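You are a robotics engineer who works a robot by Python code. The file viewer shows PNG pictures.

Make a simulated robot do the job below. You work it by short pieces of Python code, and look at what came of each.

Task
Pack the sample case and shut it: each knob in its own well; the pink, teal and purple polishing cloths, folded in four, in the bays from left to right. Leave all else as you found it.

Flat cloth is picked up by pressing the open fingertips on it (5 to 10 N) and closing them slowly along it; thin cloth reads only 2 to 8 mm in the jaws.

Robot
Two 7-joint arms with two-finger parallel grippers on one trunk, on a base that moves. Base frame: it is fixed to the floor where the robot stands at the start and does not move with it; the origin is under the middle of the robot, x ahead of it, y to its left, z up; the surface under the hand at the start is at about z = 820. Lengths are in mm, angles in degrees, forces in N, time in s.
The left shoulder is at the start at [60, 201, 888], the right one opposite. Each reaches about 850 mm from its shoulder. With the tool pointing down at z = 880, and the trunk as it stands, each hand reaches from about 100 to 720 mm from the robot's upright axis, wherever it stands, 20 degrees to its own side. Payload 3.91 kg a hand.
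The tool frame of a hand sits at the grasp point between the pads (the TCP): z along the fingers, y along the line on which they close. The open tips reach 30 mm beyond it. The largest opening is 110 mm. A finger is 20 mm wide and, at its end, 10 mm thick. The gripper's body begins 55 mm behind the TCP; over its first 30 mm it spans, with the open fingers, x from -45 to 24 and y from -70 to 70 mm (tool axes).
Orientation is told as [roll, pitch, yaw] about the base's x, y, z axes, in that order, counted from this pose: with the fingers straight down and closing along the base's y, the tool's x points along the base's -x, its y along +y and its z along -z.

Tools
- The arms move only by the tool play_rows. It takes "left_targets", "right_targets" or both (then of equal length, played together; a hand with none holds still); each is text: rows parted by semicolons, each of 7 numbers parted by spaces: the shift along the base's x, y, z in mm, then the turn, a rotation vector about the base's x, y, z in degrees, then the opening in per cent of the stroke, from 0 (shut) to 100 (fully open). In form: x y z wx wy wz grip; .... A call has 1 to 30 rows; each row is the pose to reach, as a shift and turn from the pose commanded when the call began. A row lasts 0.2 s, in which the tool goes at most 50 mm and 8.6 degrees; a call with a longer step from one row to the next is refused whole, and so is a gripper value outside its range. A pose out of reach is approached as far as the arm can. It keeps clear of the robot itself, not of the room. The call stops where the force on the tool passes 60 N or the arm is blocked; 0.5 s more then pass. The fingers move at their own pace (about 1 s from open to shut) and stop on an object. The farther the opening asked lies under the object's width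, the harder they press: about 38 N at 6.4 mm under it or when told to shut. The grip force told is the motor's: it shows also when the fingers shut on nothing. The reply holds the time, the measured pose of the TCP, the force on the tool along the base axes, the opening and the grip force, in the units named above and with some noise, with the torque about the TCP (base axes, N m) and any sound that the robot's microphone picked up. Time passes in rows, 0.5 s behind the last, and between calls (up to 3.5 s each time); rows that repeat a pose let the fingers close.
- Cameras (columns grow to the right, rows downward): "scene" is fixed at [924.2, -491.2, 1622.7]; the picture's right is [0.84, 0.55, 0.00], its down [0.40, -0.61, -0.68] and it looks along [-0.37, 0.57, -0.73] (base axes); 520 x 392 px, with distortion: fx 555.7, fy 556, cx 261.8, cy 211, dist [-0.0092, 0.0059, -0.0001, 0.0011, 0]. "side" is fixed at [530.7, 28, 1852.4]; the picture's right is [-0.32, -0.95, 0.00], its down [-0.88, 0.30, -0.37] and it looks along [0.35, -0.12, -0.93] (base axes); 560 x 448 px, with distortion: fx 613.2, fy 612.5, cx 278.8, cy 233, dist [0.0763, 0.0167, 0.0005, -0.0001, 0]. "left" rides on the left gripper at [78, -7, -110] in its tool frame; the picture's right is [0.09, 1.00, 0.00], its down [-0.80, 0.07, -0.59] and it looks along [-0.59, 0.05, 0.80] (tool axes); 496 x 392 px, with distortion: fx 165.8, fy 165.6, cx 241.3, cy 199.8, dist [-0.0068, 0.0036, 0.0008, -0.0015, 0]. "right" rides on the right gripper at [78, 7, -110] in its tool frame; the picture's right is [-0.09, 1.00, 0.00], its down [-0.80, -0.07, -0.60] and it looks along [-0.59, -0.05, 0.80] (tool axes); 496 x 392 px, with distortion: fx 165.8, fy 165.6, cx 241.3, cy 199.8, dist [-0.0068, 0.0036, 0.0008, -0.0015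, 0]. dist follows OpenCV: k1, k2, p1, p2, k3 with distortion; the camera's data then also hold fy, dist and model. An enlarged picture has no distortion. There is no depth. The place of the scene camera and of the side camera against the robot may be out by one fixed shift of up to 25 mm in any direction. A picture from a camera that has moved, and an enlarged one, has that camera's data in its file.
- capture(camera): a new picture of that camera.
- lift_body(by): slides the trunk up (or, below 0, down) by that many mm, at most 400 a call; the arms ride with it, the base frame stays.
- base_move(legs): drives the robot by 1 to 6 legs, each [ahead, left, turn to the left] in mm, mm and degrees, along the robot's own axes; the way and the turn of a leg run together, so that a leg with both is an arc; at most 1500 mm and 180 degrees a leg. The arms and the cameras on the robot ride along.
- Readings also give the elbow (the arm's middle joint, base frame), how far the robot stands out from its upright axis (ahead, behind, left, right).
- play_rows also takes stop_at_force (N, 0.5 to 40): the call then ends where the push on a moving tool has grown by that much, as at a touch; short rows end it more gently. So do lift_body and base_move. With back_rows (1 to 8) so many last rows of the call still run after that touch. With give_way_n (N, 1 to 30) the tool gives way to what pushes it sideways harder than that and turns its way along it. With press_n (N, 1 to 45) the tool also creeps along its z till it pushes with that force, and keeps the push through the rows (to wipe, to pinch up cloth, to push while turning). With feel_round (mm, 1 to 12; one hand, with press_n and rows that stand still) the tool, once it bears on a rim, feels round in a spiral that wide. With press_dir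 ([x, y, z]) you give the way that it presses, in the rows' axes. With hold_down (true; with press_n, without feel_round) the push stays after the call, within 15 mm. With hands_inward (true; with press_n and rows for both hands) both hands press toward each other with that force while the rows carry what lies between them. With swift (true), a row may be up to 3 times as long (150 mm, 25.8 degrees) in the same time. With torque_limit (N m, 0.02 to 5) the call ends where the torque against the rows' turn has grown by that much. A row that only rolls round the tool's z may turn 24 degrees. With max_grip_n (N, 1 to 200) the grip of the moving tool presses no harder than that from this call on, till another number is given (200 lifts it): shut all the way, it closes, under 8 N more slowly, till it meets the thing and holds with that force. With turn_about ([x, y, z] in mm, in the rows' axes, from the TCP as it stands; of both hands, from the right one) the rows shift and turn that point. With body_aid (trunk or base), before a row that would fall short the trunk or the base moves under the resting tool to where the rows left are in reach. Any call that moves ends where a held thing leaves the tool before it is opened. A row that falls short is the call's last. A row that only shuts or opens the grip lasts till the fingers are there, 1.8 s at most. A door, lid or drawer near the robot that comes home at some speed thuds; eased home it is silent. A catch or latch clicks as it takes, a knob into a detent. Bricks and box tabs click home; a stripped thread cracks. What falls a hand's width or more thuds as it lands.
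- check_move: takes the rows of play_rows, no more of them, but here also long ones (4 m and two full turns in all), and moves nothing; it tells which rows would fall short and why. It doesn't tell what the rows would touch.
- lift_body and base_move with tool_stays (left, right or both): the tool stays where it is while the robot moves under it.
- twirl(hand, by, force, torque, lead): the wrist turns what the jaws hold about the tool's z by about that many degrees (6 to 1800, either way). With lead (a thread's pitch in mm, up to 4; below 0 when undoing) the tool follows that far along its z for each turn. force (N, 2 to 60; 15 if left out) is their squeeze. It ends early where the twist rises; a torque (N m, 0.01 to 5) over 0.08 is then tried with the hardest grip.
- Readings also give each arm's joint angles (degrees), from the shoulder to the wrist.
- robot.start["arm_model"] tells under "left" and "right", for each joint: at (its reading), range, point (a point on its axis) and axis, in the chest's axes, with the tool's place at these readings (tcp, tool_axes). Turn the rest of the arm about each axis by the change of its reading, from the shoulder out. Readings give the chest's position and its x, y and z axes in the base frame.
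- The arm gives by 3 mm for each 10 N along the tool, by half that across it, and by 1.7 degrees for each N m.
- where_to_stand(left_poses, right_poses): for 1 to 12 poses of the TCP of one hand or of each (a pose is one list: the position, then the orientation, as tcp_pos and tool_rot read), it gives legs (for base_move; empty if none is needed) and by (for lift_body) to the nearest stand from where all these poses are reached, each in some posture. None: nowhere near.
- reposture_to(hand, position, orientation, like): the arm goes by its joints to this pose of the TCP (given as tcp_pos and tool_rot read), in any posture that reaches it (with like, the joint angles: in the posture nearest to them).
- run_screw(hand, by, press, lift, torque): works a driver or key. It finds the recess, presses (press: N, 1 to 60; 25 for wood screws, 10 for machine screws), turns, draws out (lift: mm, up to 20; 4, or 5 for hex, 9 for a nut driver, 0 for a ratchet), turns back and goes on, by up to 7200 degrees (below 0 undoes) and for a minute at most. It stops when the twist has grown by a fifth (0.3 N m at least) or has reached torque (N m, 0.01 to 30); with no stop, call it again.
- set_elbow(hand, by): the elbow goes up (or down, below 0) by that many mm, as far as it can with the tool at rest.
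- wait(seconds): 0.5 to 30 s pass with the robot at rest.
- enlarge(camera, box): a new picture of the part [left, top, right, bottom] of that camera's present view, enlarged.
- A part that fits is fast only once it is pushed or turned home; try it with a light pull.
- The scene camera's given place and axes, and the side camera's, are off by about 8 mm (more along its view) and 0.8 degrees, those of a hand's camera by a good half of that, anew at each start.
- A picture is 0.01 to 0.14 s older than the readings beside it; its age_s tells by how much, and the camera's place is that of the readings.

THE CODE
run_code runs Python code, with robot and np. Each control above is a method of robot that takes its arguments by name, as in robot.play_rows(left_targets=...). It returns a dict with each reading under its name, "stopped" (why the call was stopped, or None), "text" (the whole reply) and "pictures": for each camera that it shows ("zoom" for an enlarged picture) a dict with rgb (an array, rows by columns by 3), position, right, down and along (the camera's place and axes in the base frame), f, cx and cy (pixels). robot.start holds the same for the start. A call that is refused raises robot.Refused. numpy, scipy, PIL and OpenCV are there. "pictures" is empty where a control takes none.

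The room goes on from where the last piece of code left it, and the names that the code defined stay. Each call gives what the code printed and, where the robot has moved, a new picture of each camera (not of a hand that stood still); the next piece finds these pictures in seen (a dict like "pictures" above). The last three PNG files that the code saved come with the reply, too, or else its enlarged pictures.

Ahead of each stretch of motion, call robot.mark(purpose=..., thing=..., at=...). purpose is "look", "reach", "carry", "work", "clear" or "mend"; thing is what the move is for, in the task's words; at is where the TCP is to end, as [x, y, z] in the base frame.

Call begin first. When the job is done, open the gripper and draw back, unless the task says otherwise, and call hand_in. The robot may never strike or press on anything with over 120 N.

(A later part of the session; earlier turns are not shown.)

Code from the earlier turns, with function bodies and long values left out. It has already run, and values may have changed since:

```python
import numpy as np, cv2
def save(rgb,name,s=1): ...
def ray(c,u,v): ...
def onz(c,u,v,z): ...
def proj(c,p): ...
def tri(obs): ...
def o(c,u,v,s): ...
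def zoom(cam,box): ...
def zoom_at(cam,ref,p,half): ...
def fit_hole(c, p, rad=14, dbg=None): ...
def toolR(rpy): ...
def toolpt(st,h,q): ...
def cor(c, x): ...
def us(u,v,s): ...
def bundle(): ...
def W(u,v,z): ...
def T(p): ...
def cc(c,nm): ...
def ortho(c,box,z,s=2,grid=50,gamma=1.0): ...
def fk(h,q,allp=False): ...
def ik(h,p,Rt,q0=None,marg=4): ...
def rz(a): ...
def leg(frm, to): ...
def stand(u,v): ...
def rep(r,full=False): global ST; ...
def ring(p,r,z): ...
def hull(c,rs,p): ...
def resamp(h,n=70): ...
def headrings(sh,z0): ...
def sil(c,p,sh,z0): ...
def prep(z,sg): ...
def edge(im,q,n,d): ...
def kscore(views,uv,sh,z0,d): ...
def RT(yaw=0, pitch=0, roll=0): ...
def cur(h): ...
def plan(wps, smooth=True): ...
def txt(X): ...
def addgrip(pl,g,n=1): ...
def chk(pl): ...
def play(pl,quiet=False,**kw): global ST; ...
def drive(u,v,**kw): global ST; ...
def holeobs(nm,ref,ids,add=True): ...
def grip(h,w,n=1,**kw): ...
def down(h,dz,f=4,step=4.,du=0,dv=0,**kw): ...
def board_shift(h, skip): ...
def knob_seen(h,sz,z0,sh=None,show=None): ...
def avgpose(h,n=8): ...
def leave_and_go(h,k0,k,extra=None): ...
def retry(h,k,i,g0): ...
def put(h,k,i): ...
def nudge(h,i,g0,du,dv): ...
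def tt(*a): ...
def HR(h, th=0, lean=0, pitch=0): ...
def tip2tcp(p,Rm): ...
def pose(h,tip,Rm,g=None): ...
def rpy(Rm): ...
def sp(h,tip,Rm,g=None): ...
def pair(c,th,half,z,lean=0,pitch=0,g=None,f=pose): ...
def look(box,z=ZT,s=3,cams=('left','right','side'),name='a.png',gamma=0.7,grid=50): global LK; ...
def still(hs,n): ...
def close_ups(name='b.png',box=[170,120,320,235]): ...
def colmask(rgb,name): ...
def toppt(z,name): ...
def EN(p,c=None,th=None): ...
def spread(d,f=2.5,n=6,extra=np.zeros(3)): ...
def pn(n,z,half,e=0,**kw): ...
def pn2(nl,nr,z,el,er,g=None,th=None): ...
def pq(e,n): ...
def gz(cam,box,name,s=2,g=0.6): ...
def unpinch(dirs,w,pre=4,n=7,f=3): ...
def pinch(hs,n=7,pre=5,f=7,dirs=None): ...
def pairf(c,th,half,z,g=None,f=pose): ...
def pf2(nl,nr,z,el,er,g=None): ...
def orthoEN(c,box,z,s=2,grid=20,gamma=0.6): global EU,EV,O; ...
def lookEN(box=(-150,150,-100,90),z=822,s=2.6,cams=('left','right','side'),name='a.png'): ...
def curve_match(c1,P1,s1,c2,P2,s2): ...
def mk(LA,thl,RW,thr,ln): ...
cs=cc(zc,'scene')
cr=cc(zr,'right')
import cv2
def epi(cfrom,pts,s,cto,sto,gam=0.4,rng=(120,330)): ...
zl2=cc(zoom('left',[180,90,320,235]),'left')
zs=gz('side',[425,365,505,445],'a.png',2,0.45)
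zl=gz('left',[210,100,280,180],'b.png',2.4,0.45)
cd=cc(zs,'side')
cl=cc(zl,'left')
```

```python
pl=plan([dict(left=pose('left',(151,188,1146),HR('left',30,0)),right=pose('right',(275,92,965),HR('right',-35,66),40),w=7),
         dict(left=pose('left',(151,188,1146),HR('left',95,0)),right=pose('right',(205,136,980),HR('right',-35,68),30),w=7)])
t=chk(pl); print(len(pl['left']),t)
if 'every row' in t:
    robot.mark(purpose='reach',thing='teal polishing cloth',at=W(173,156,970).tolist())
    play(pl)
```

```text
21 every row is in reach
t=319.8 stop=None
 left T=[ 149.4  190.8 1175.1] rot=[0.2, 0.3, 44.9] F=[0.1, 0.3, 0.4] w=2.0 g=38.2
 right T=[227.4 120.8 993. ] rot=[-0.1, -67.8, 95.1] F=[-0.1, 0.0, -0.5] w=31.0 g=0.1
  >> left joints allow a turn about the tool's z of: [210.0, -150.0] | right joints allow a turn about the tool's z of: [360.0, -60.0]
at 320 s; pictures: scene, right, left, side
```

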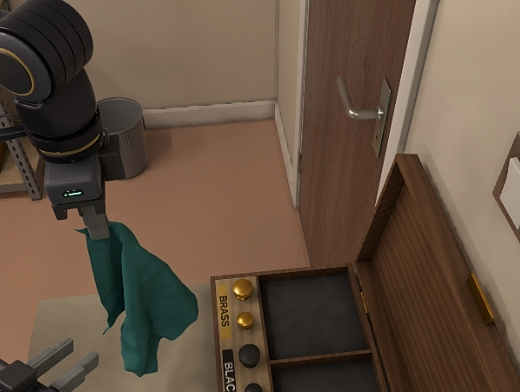

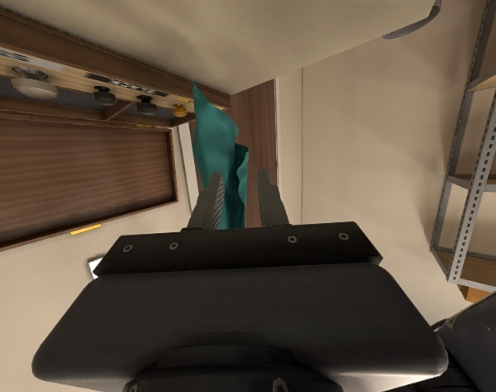

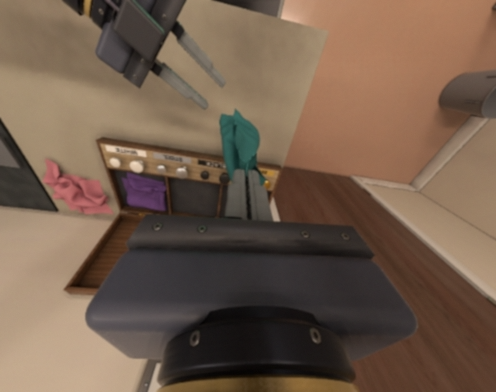

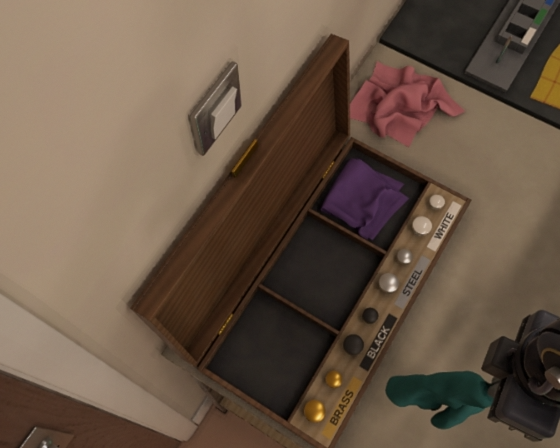

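```python
zr=gz('right',[170,70,310,230],'a.png',2.4,0.45)
zl=gz('left',[190,85,300,195],'b.png',2.4,0.45)
zc=gz('scene',[50,270,170,390],'c.png',2.4,0.45)
```

```text
at 320 s; pictures: a.png, b.png, c.png
```

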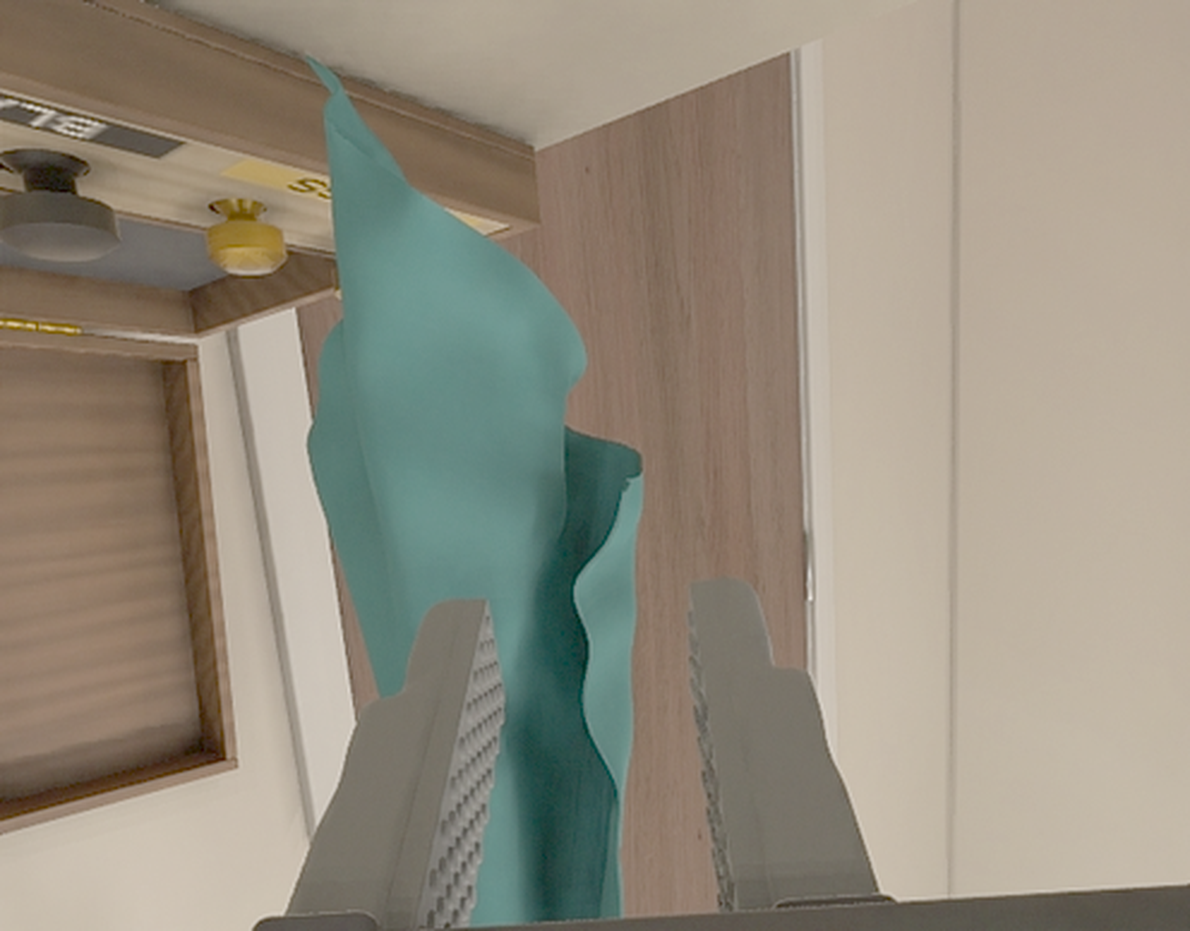

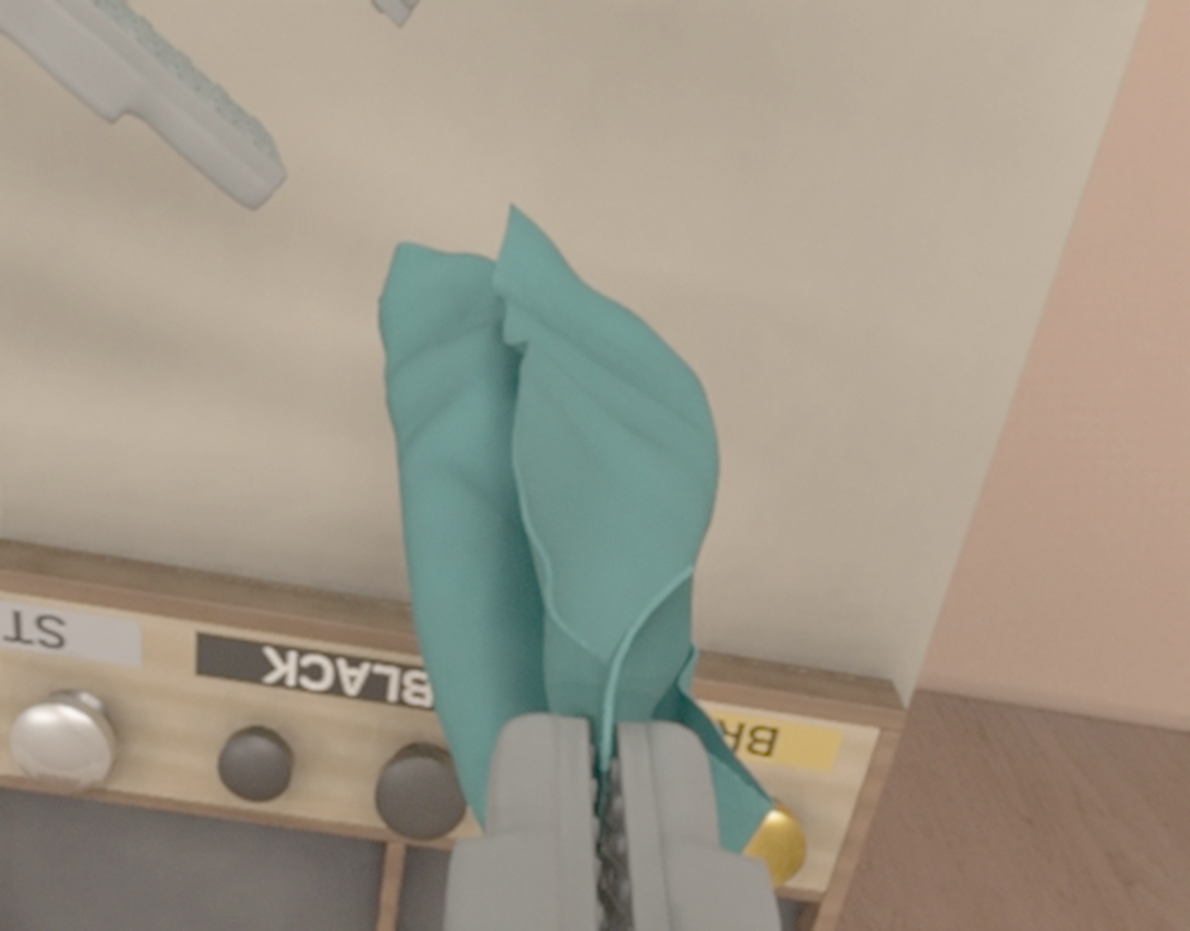

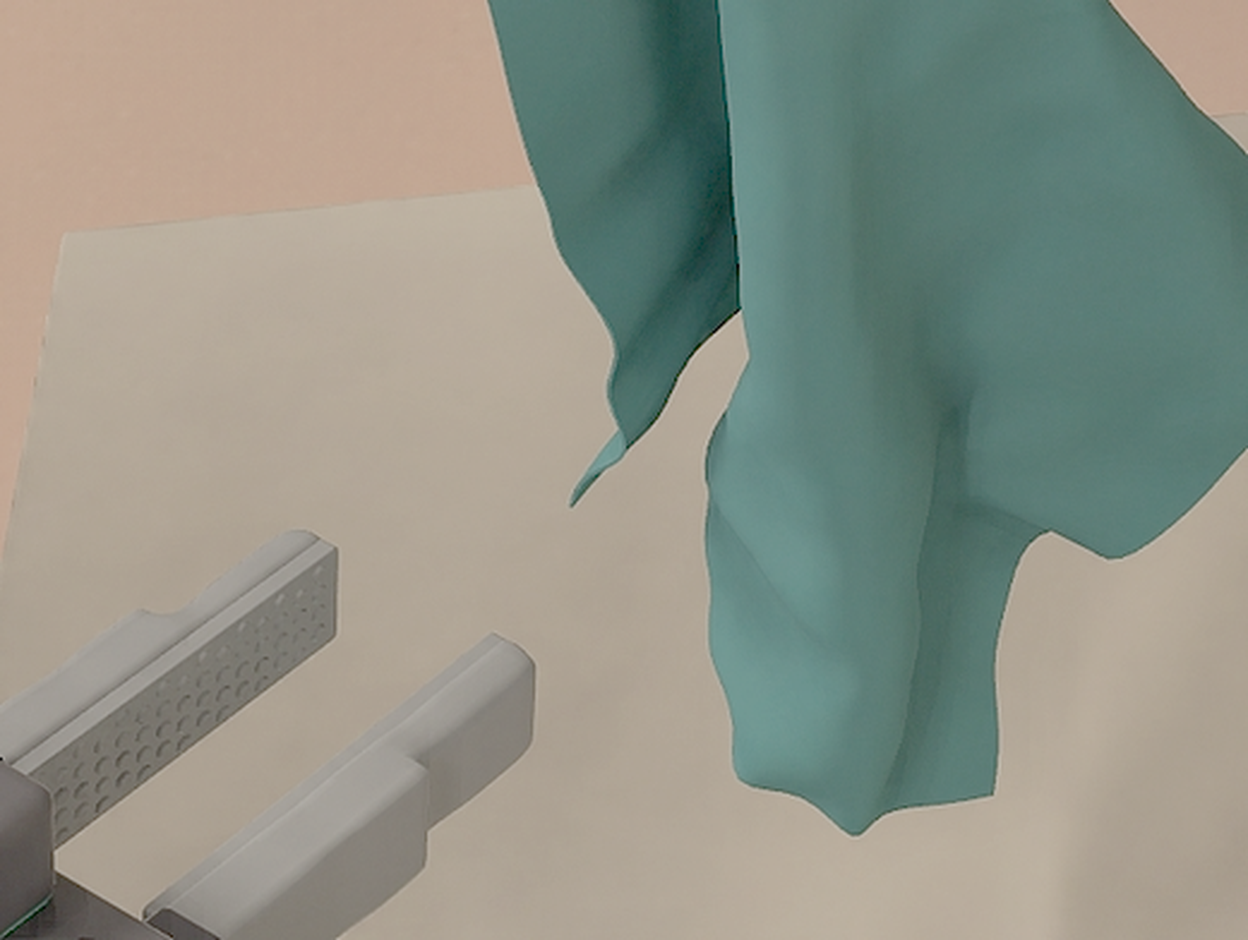

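```python
cs=cc(zc,'scene'); cr=cc(zr,'right'); cl=cc(zl,'left')
pR,RR=cur('right'); tipR=pR+RR[:,2]*30
def tl(p): return ((p-tipR)@RR).round(1)
for nm,a,b,c in [('D',(632,477),(512,204),(571,506)),('r1',(576,590),(495,280),(625,450)),('r2',(583,705),(505,338),(608,390))]:
    p,e=tri([o(cr,*a,2.4),o(cl,*b,2.4),o(cs,*c,2.4)]); p2,e2=tri([o(cr,*a,2.4),o(cl,*b,2.4)]); print(nm,T(p).round(1),e,tl(p),tl(p2),e2)
p,e=tri([o(cr,586,360,2.4),o(cs,708,465,2.4)]); print('flute',T(p).round(1),e,tl(p))
print('check finger corner',tl(tri([o(cr,487,600,2.4),o(cs,498,633,2.4),o(cl,286,175,2.4)])[0]))
print(T(tipR), [T(tipR+RR[:,k]*10)-T(tipR) for k in range(3)])
```

```text
D [170.5 154.4 956.8] [1.0, 1.1, 0.9] [ 8.6  5.  44.6] [ 8.   5.1 45.2] [0.8, 0.8]
r1 [172.8 167.4 977.5] [0.8, 1.3, 1.2] [-12.6  -6.9  42. ] [-13.5  -6.5  42.2] [0.8, 0.8]
r2 [ 171.7  170.5 1001.1] [2.0, 4.0, 4.5] [-35.5  -8.8  35.5] [-39.2  -8.1  38. ] [0.2, 0.2]
flute [152.8 173.6 932.3] [2.1, 2.1] [21.7 -0.6 77.5]
check finger corner [  1.1 -17.8   4.1]
[204.6046747  136.74134713 981.66479366] [array([ 3.10150713, -2.15801288, -9.25870585]), array([-5.72469024e+00, -8.19926083e+00, -6.59456243e-03]), array([-7.59003131,  5.30236761, -3.77840211])]
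at 320 s; pictures: none, as the robot has not moved
```

```python
a=T(tipR+RR@np.array([-4,3,28.])); b=T(tipR+RR@np.array([-4,3,63.]))
pl=plan([dict(right=pose('right',a,RR,30),v=14),dict(right=pose('right',b,RR,30),v=12)])
play(pl,quiet=True)
grip('right',0,n=2)
zr=gz('right',[170,70,310,230],'a.png',2,0.45)
zc=gz('scene',[60,280,160,380],'c.png',2,0.45)
```

```text
>> right joints allow a turn about the tool's z of: [360.0, -60.0]
t=323.1 stop=None
 left T=[ 149.1  190.8 1175. ] rot=[0.1, 0.3, 45.0] F=[0.3, -0.1, -1.3] w=2.0 g=37.9
 right T=[177.5 151.8 974.1] rot=[0.5, -68.0, 94.6] F=[-0.1, 0.3, -0.1] w=1.9 g=38.6
  >> right joints allow a turn about the tool's z of: [360.0, -60.0]
at 324 s; pictures: scene, right, side, a.png, c.png
```

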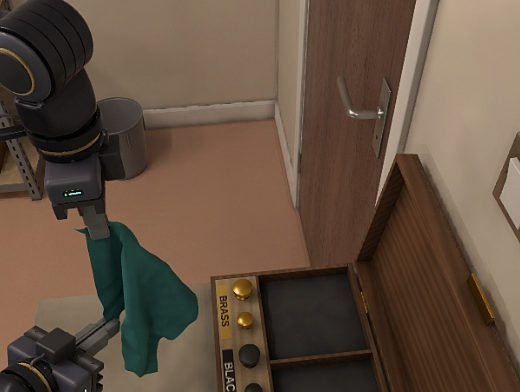

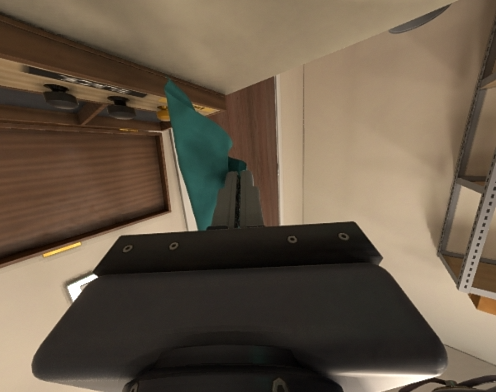

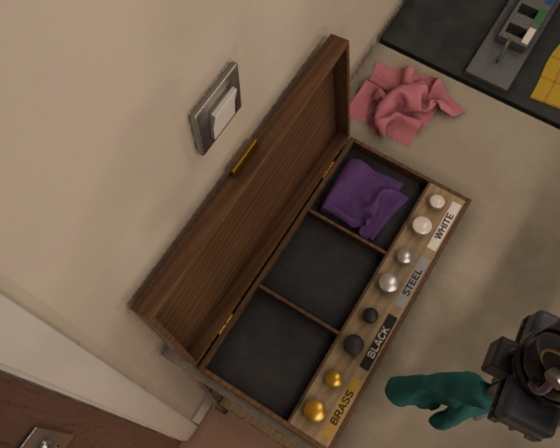

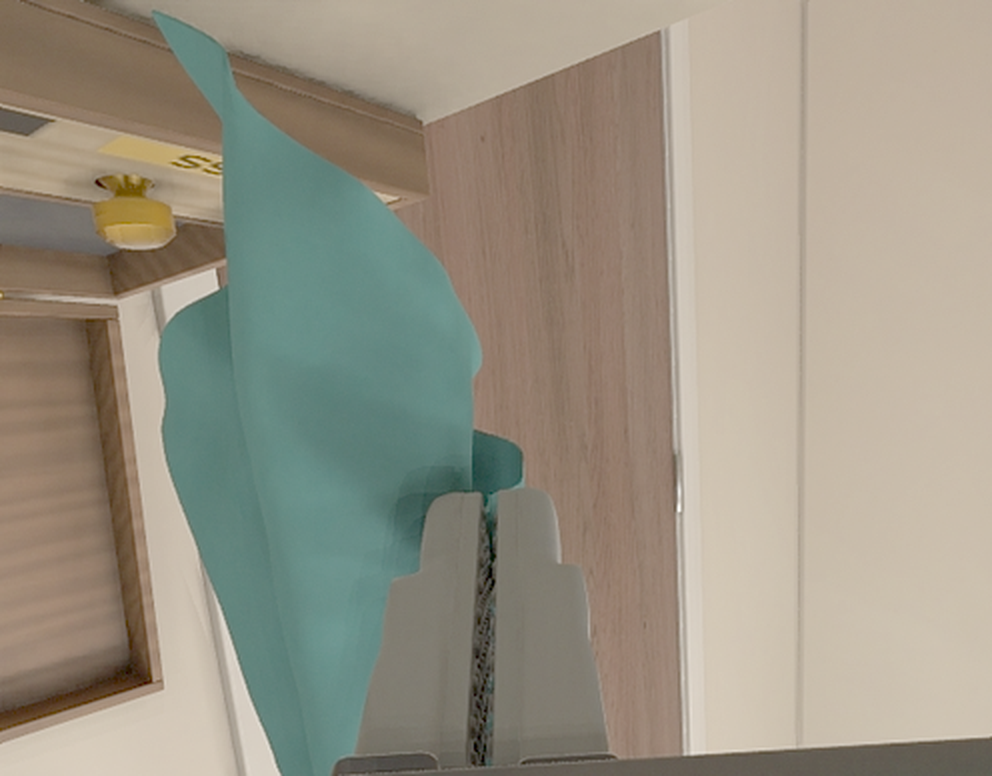

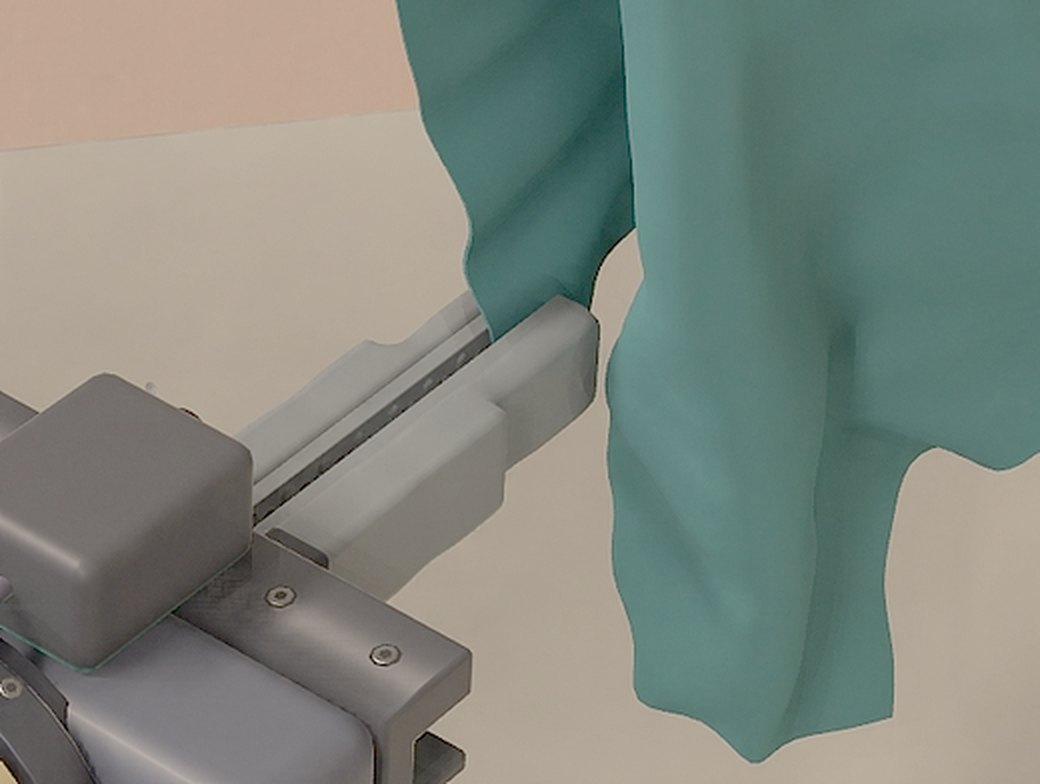

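```python
CEN=np.array([225.,152.]); TH1=135; E1=np.array([np.cos(np.radians(TH1)),np.sin(np.radians(TH1))]); N1=np.array([-E1[1],E1[0]])
def tipT(h): p,Rm=cur(h); return T(p+Rm[:,2]*30)
L0=tipT('left'); Rr0=tipT('right'); print(L0,Rr0,np.linalg.norm(L0-Rr0))
Lf=np.array([*pq(74,68),1072.]); Rf=np.array([*pq(-107,78),1088.])
d0=Rr0-L0; d1=Rf-Lf; wp=[]
for s in (0.25,0.5,0.75,1):
    om=np.arccos(d0@d1/np.linalg.norm(d0)/np.linalg.norm(d1)); d=(np.sin((1-s)*om)*d0+np.sin(s*om)*d1)/np.sin(om); d*=(180 if s<1 else np.linalg.norm(d1))/np.linalg.norm(d)
    Lp=L0+(Lf-L0)*np.array([s,s,s*s])
    wp.append(dict(left=pose('left',Lp,HR('left',95-50*s,0)),right=pose('right',Lp+d,HR('right',-35-10*s,68*(1-s))),v=26,w=6))
def slay(n,H,pitch=0,dn=-10,dH=-16,eL=74,eR=-107,v=22):
    return dict(left=pose('left',(*pq(eL,n+dn),820+H+dH),HR('left',45,0)),right=pose('right',(*pq(eR,n),820+H),HR('right',-45,0,pitch)),v=v)
full=wp+[slay(74,230),slay(49,208),slay(-10,165),slay(-62,112),slay(-35,97,10),slay(0,68,22,-8,-10),slay(24,38,32,-6,-5),slay(34,12,38,-6,0)]
print(chk(plan(full)))
pl=plan(wp); t=chk(pl); print(len(pl['left']),t)
```

```text
[ 149.07840784  190.61056631 1145.00045692] [154.65123039 167.63221566 962.86223011] 183.66653101659338
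every row is in reach
14 every row is in reach
at 324 s; pictures: scene, side
```

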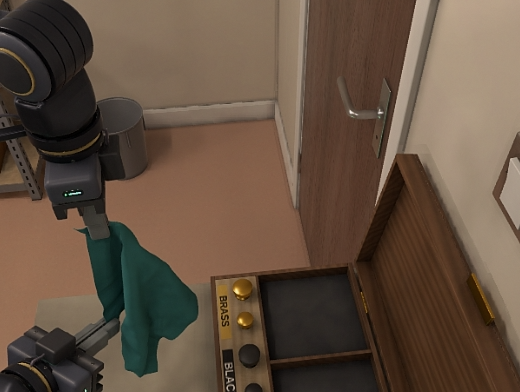

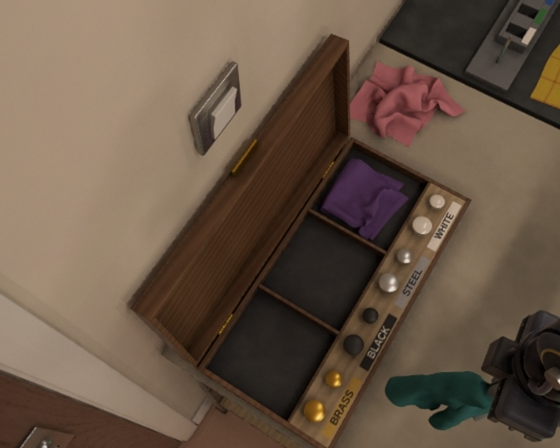

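```python
robot.mark(purpose='work',thing='teal polishing cloth',at=W(*Rf[:2],1118).tolist())
play(pl)
zc=gz('scene',[0,230,170,392],'a.png',2.2,0.45)
zr=gz('right',[150,50,330,230],'b.png',2,0.45)
zl=gz('left',[120,60,380,230],'c.png',2,0.45)
```

```text
t=327.7 stop=None
 left T=[ 123.2  154.3 1104.6] rot=[-0.1, -0.2, -5.1] F=[-0.6, 1.1, 0.3] w=2.0 g=38.5
 right T=[ 245.1   21.  1116.7] rot=[-0.2, -0.1, 85.1] F=[0.8, -0.2, 0.9] w=1.9 g=38.0
  >> left joints allow a turn about the tool's z of: [160.0, -190.0] | right joints allow a turn about the tool's z of: [330.0, -50.0]
at 328 s; pictures: scene, right, left, side, a.png, b.png, c.png
```

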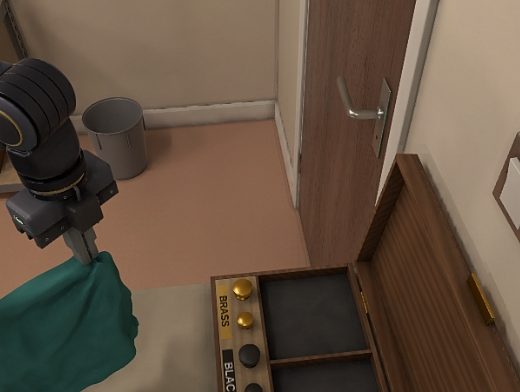

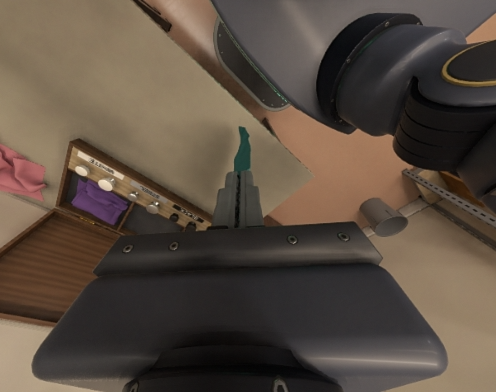

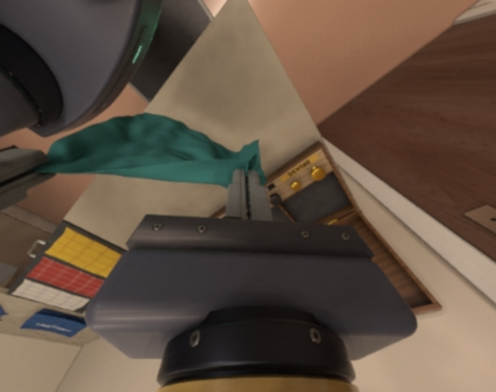

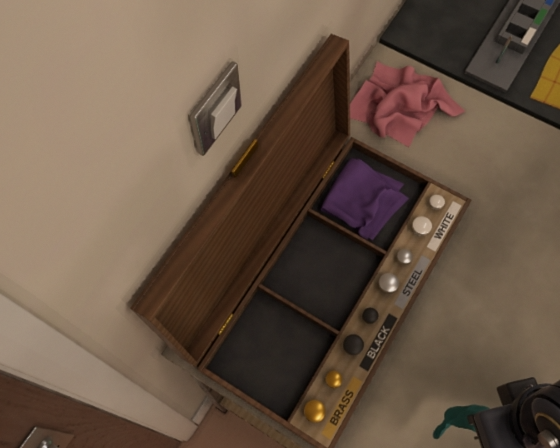

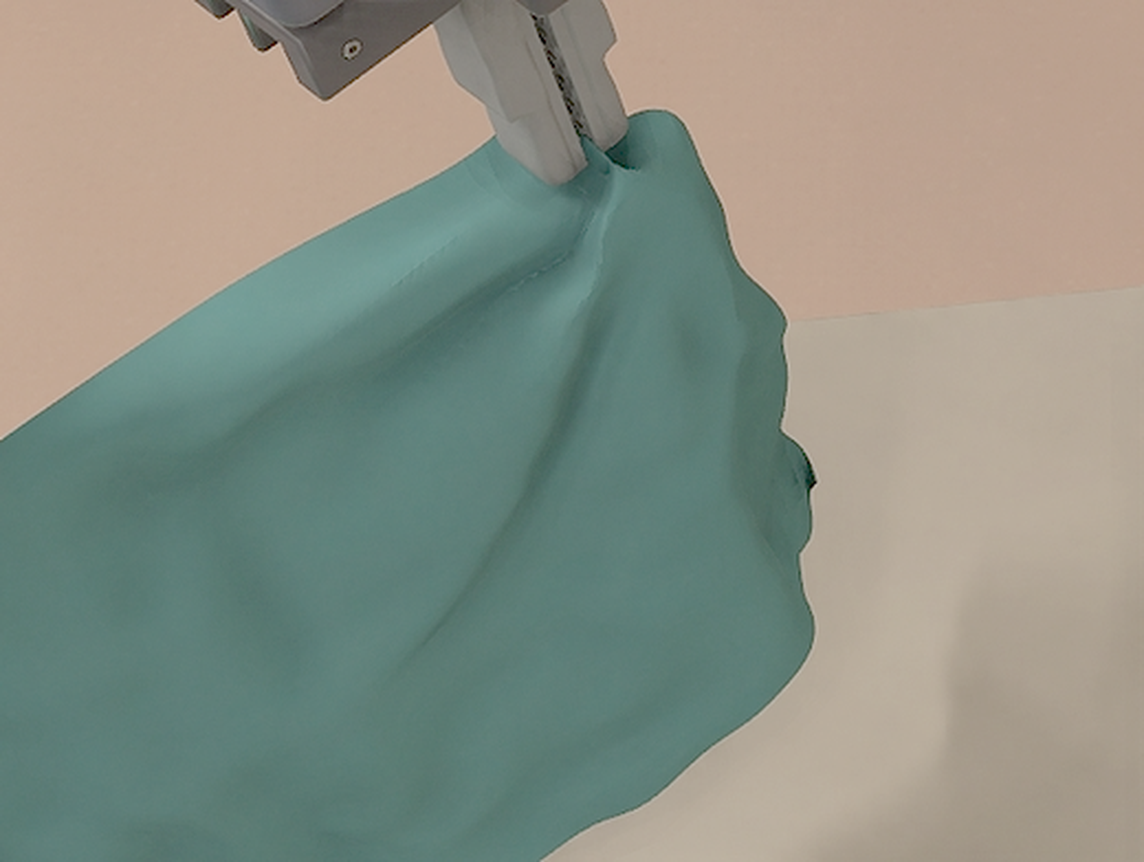

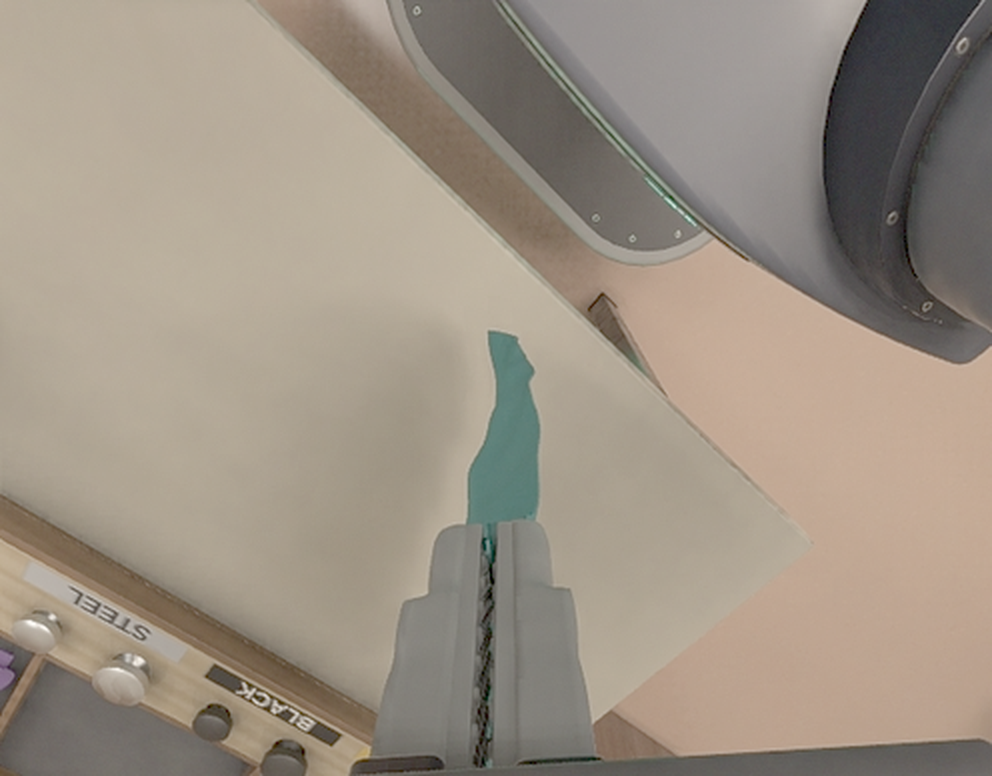

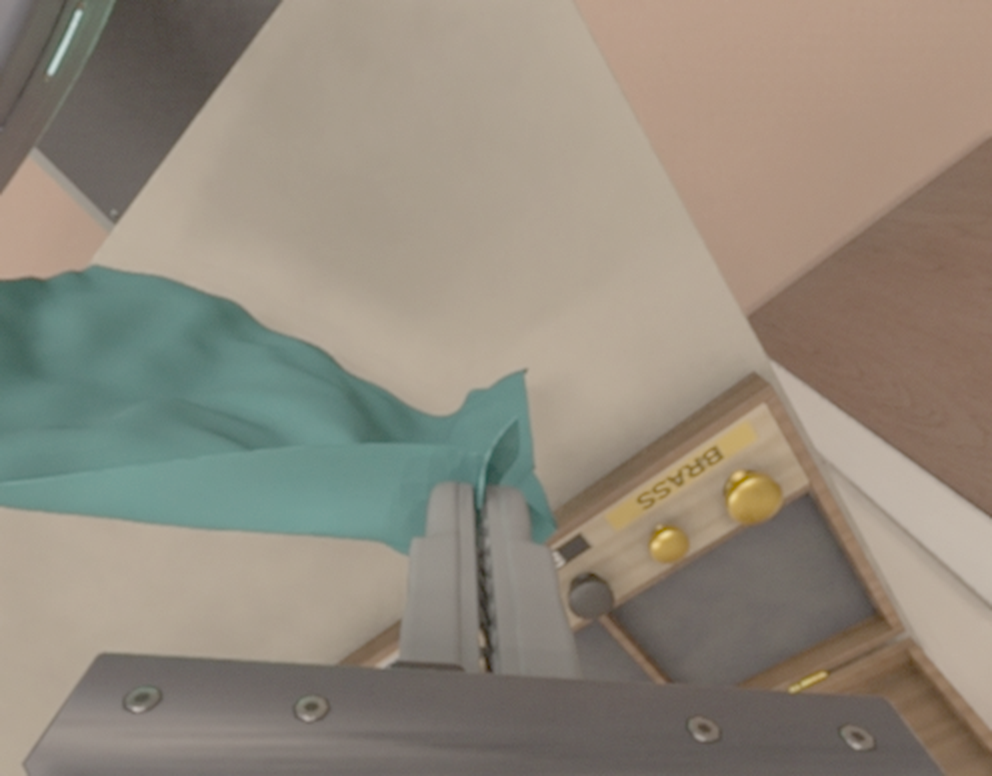

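```python
cs=cc(zc,'scene'); cr=cc(zr,'right'); cl=cc(zl,'left')
p,e=tri([o(cl,526,370,2),o(cs,816,484,2.2)]); print('K',EN(p),e)
for q in [(489,331),(517,337),(534,372)]:
    p,e=tri([o(cl,97,265,2),o(cr,*q,2)]); print('C',EN(p),e)
P1=[(470,392),(440,415),(400,400),(330,355),(240,305)]
P2=np.array([(816,484),(810,535),(798,552),(812,610),(812,650),(760,712),(700,757),(640,805),(590,825),(540,860)],float)
t=np.linspace(0,len(P2)-1,200); Q=np.stack([np.interp(t,range(len(P2)),P2[:,j]) for j in (0,1)],1)
for p in P1:
    best=min((tri([o(cl,*p,2),o(cs,*q,2.2)]) for q in Q),key=lambda r:sum(r[1])); print(p,EN(best[0]),best[1])
print(EN(W(*tipT('left'))),EN(W(*tipT('right'))))
```

```text
K [102.   57.1 891.4] [1.6, 1.6]
C [-107.1   78.1  876.9] [6.2, 6.2]
C [-104.1   85.3  884.8] [0.6, 0.6]
C [-93.7  90.6 906.1] [0.6, 0.6]
(470, 392) [ 77.   37.8 875.4] [0.0, 0.0]
(440, 415) [ 61.5  25.  878.8] [0.1, 0.1]
(400, 400) [ 38.7  28.5 870.4] [0.1, 0.1]
(330, 355) [ -1.5  45.6 856.7] [0.1, 0.1]
(240, 305) [-32.   59.2 856.2] [17.7, 17.7]
[  73.6   70.3 1074.6] [-106.8   78.3 1086.7]
at 328 s; pictures: none, as the robot has not moved
```

```python
pl=plan([slay(80,240,0,8,-26,v=18),slay(52,214,0,5,-26,v=16),slay(-10,172,0,0,-24,v=20),slay(-66,118,0,-4,-20,v=20)])
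print(chk(pl)); play(pl)
lookEN((-150,150,-100,110),s=2.4,cams=('left','right','side','scene'))
```

```text
every row is in reach
t=332.5 stop=None
 left T=[223.3 253.4 946.4] rot=[0.0, -0.2, -5.1] F=[-0.5, 0.2, -0.5] w=2.0 g=37.8
 right T=[348.3 123.4 968.1] rot=[0.2, 0.2, 85.3] F=[-0.5, 0.5, 0.8] w=1.9 g=37.8
  >> left joints allow a turn about the tool's z of: [180.0, -230.0] | right joints allow a turn about the tool's z of: [360.0, -30.0]
at 333 s; pictures: scene, right, left, side, a.png
```

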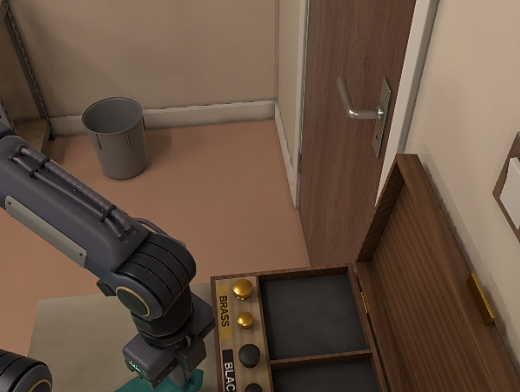

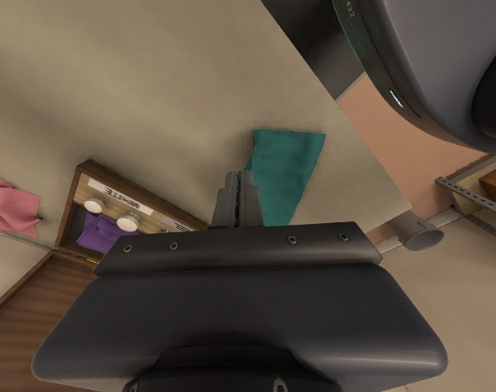

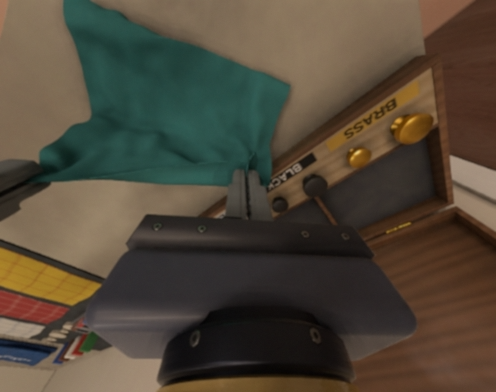

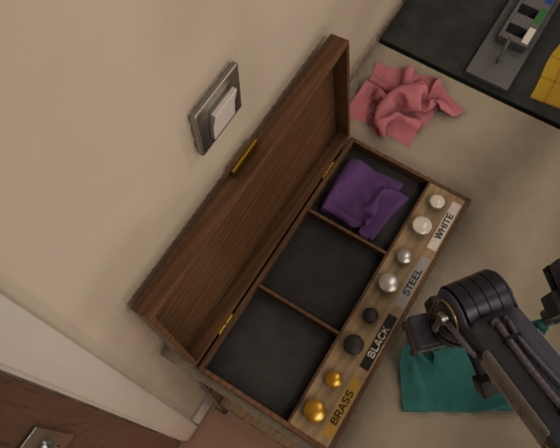

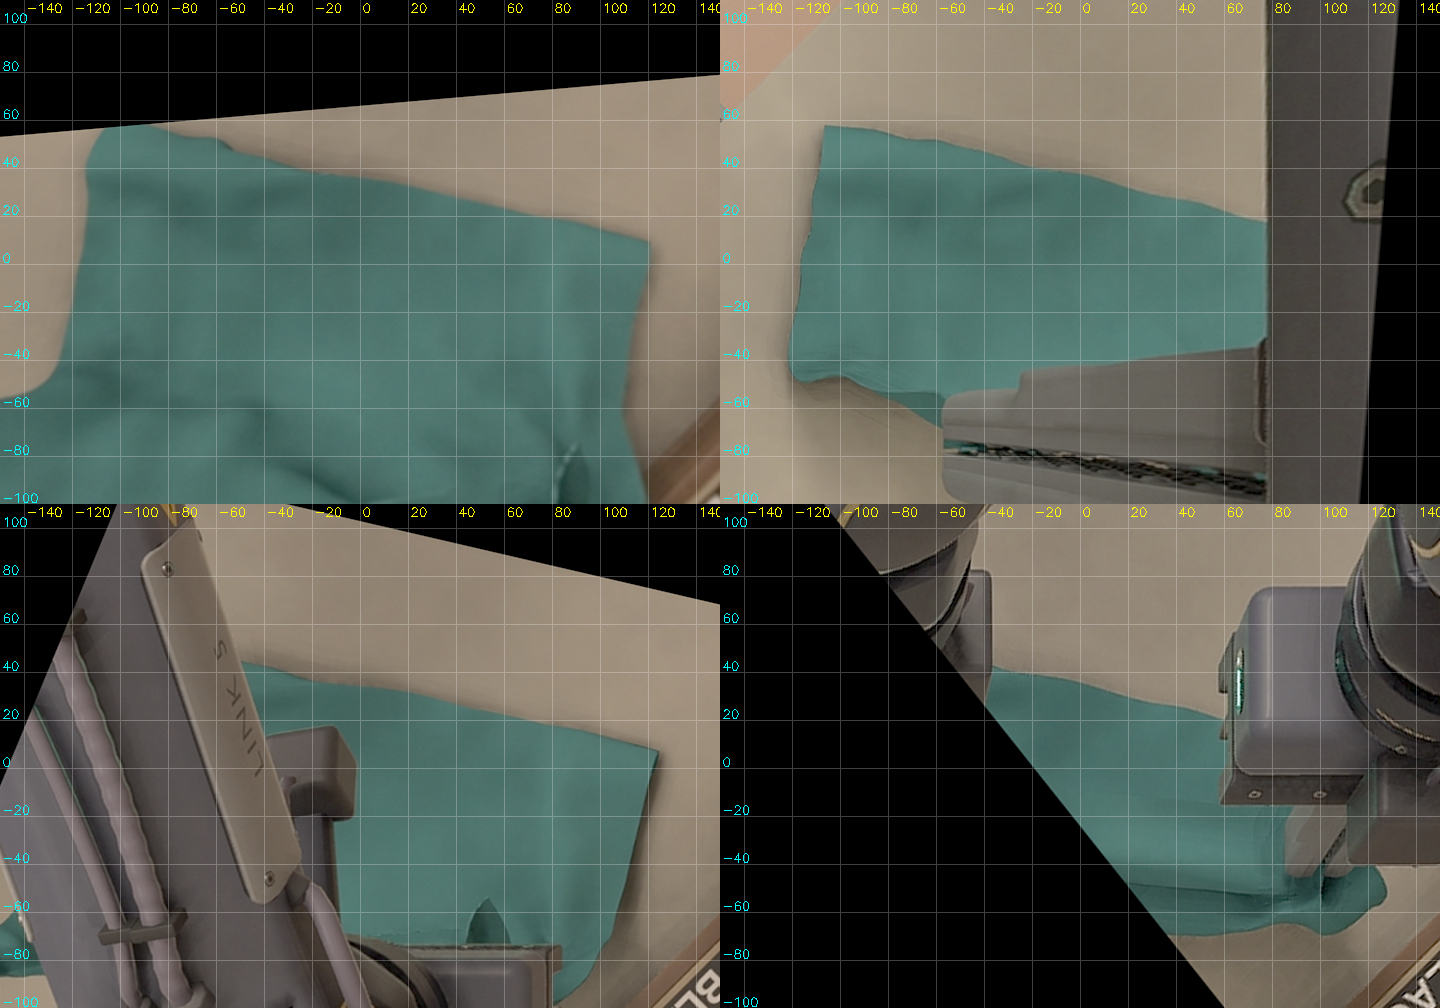

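```python
def setEN(c,th):
    global CEN,TH1,E1,N1
    CEN=np.array(c,float); TH1=th; E1=np.array([np.cos(np.radians(th)),np.sin(np.radians(th))]); N1=np.array([-E1[1],E1[0]])
setEN(pq(-5.7,-27.6),122.7); print(CEN,EN(W(*tipT('left'))),EN(W(*tipT('right'))))
def s2(eL,nL,HL,eR,nR,Hh,pitch,dth=0,v=16):
    return dict(left=pose('left',(*pq(eL,nL+62),820+HL),HR('left',TH1-90+dth,0)),right=pose('right',(*pq(eR,nR+62),820+Hh),HR('right',TH1-180+dth,0,pitch)),v=v,w=5)
pl=plan([s2(82,-80,88,-98,-104,106,6,7),s2(77,-70,74,-103,-75,86,16,3),s2(75,-54,52,-106,-49,61,26),s2(74,-43,30,-107,-37,36,34),s2(74,-38,11,-107,-32,13,38,v=10)])
t=chk(pl); print(len(pl['left']),t)
if 'every row' in t:
    robot.mark(purpose='work',thing='teal polishing cloth',at=W(*pq(-107,48),857).tolist())
    play(pl)
    lookEN((-150,150,-90,100),s=2.4,cams=('left','right','side','scene'))
    close_ups('b.png',[150,100,330,235])
```

```text
[248.54665581 167.48563851] [ 86.  -25.3 916.4] [-91.1 -60.1 938.1]
14 every row is in reach
t=336.5 stop=None
 left T=[189.  218.4 860. ] rot=[0.1, 0.5, -17.6] F=[-0.3, 0.5, 0.5] w=2.0 g=37.3
 right T=[264.6  51.2 857.8] rot=[-38.0, 0.0, 72.5] F=[-0.2, 0.4, 0.4] w=1.9 g=38.1
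  >> left joints allow a turn about the tool's z of: [170.0, -240.0] | right joints allow a turn about the tool's z of: [310.0, -80.0]
at 337 s; pictures: scene, right, left, side, a.png, b.png
```

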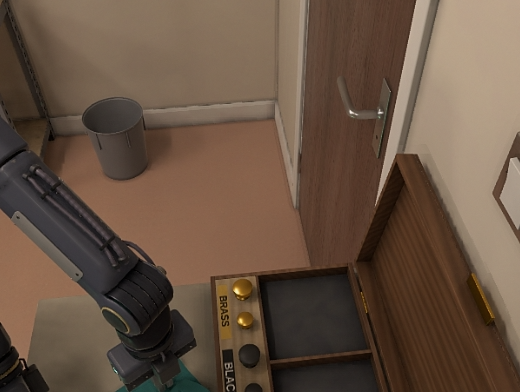

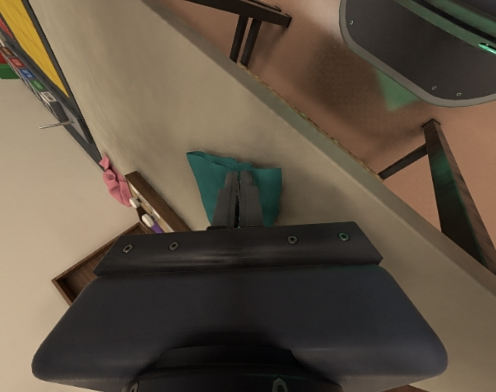

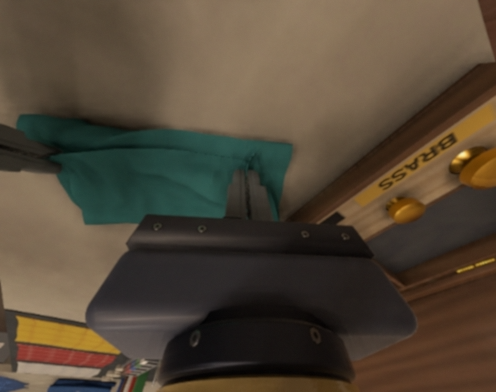

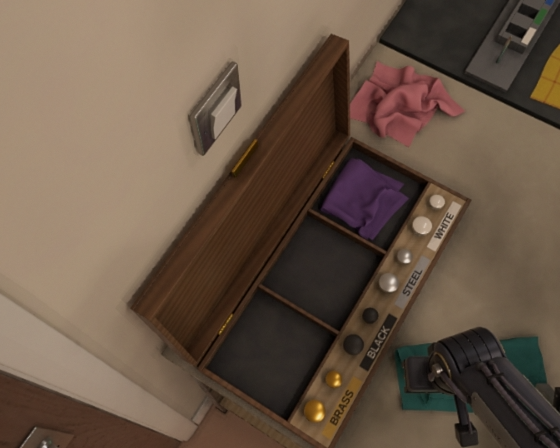

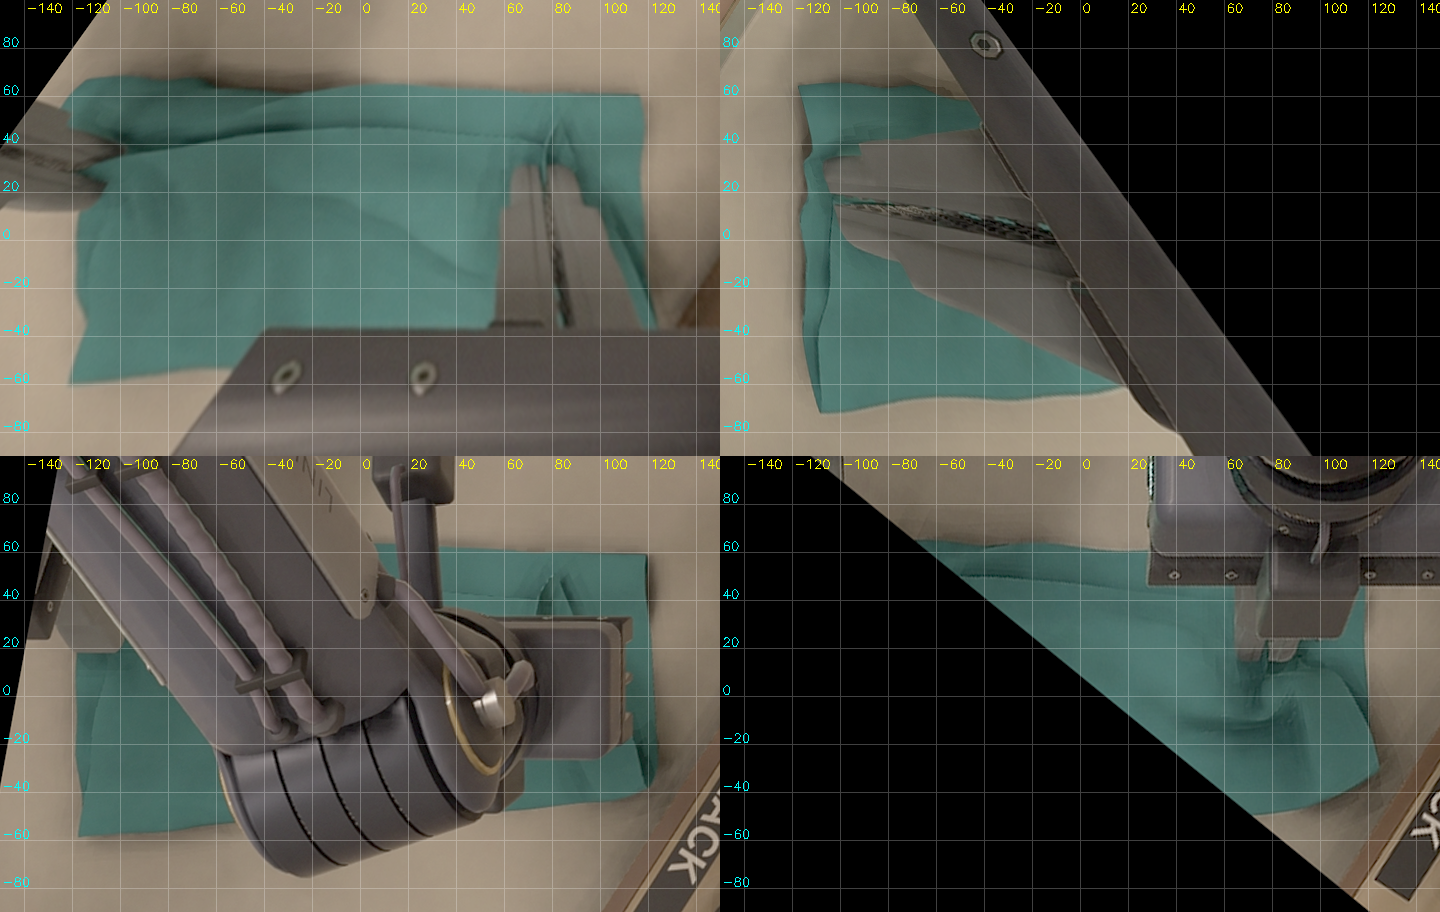

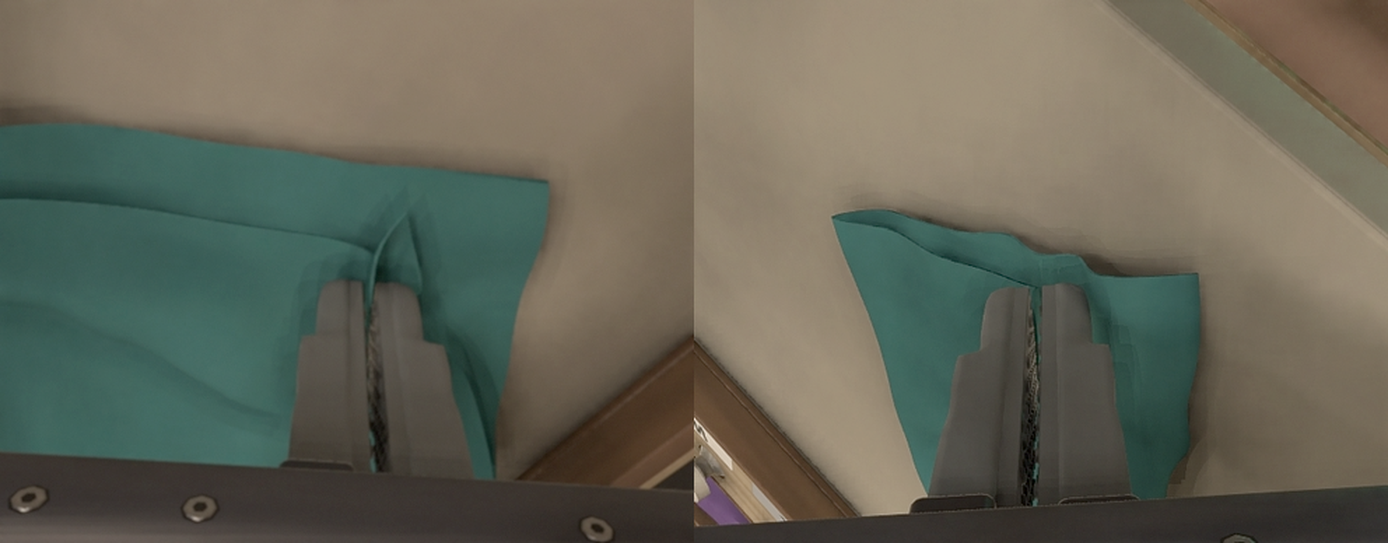

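```python
TZ=TH1-90
def zp(eL,nL,eR,nR,z,lL=6,lR=12,gL=34,gR=34,th=None,pitch=0):
    th=TZ if th is None else th
    return dict(left=pose('left',(*pq(eL,nL),z),HR('left',th,lL,pitch),gL),right=pose('right',(*pq(eR,nR),z),HR('right',th,lR,pitch),gR))
def leave(e0):
    return plan([dict(left=pose('left',(*pq(e0,24),828),HR('left',TZ,0),38),right=pose('right',(*pq(-107,34),836),HR('right',TH1-180,0,38),14),n=3),
      dict(left=pose('left',(*pq(e0,24),850),HR('left',TZ,0),38),right=pose('right',(*pq(-107,56),839),HR('right',TH1-180,0,38),16),v=11),
      dict(left=pose('left',(*pq(e0-10,28),885),HR('left',TZ,0),36),right=pose('right',(*pq(-112,64),875),HR('right',TH1-180,0,30),24),v=20),
      dict(left=pose('left',(*pq(50,48),895),HR('left',TZ,3),34),right=pose('right',(*pq(-110,-20),895),HR('right',TH1-135,6,8),34),v=34),
      dict(left=pose('left',(*pq(-20,52),880),HR('left',TZ,6),34),right=pose('right',(*pq(-92,-54),872),HR('right',TZ,12),34),v=30),
      dict(**zp(-90,48,-90,-52,858),v=26)])
print(chk(leave(93)))
```

```text
right hand would fall short: row 17, 18, 19, 20, 21, 22, 23, 24, 25 (row 17: joint 7 at its end (1 is at the shoulder); short by 5.0 mm and 5.0 degrees; another posture of the arm reaches the last pose; with body_aid the robot looks for a place from which the rows are in reach)
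at 337 s; pictures: scene, side
```

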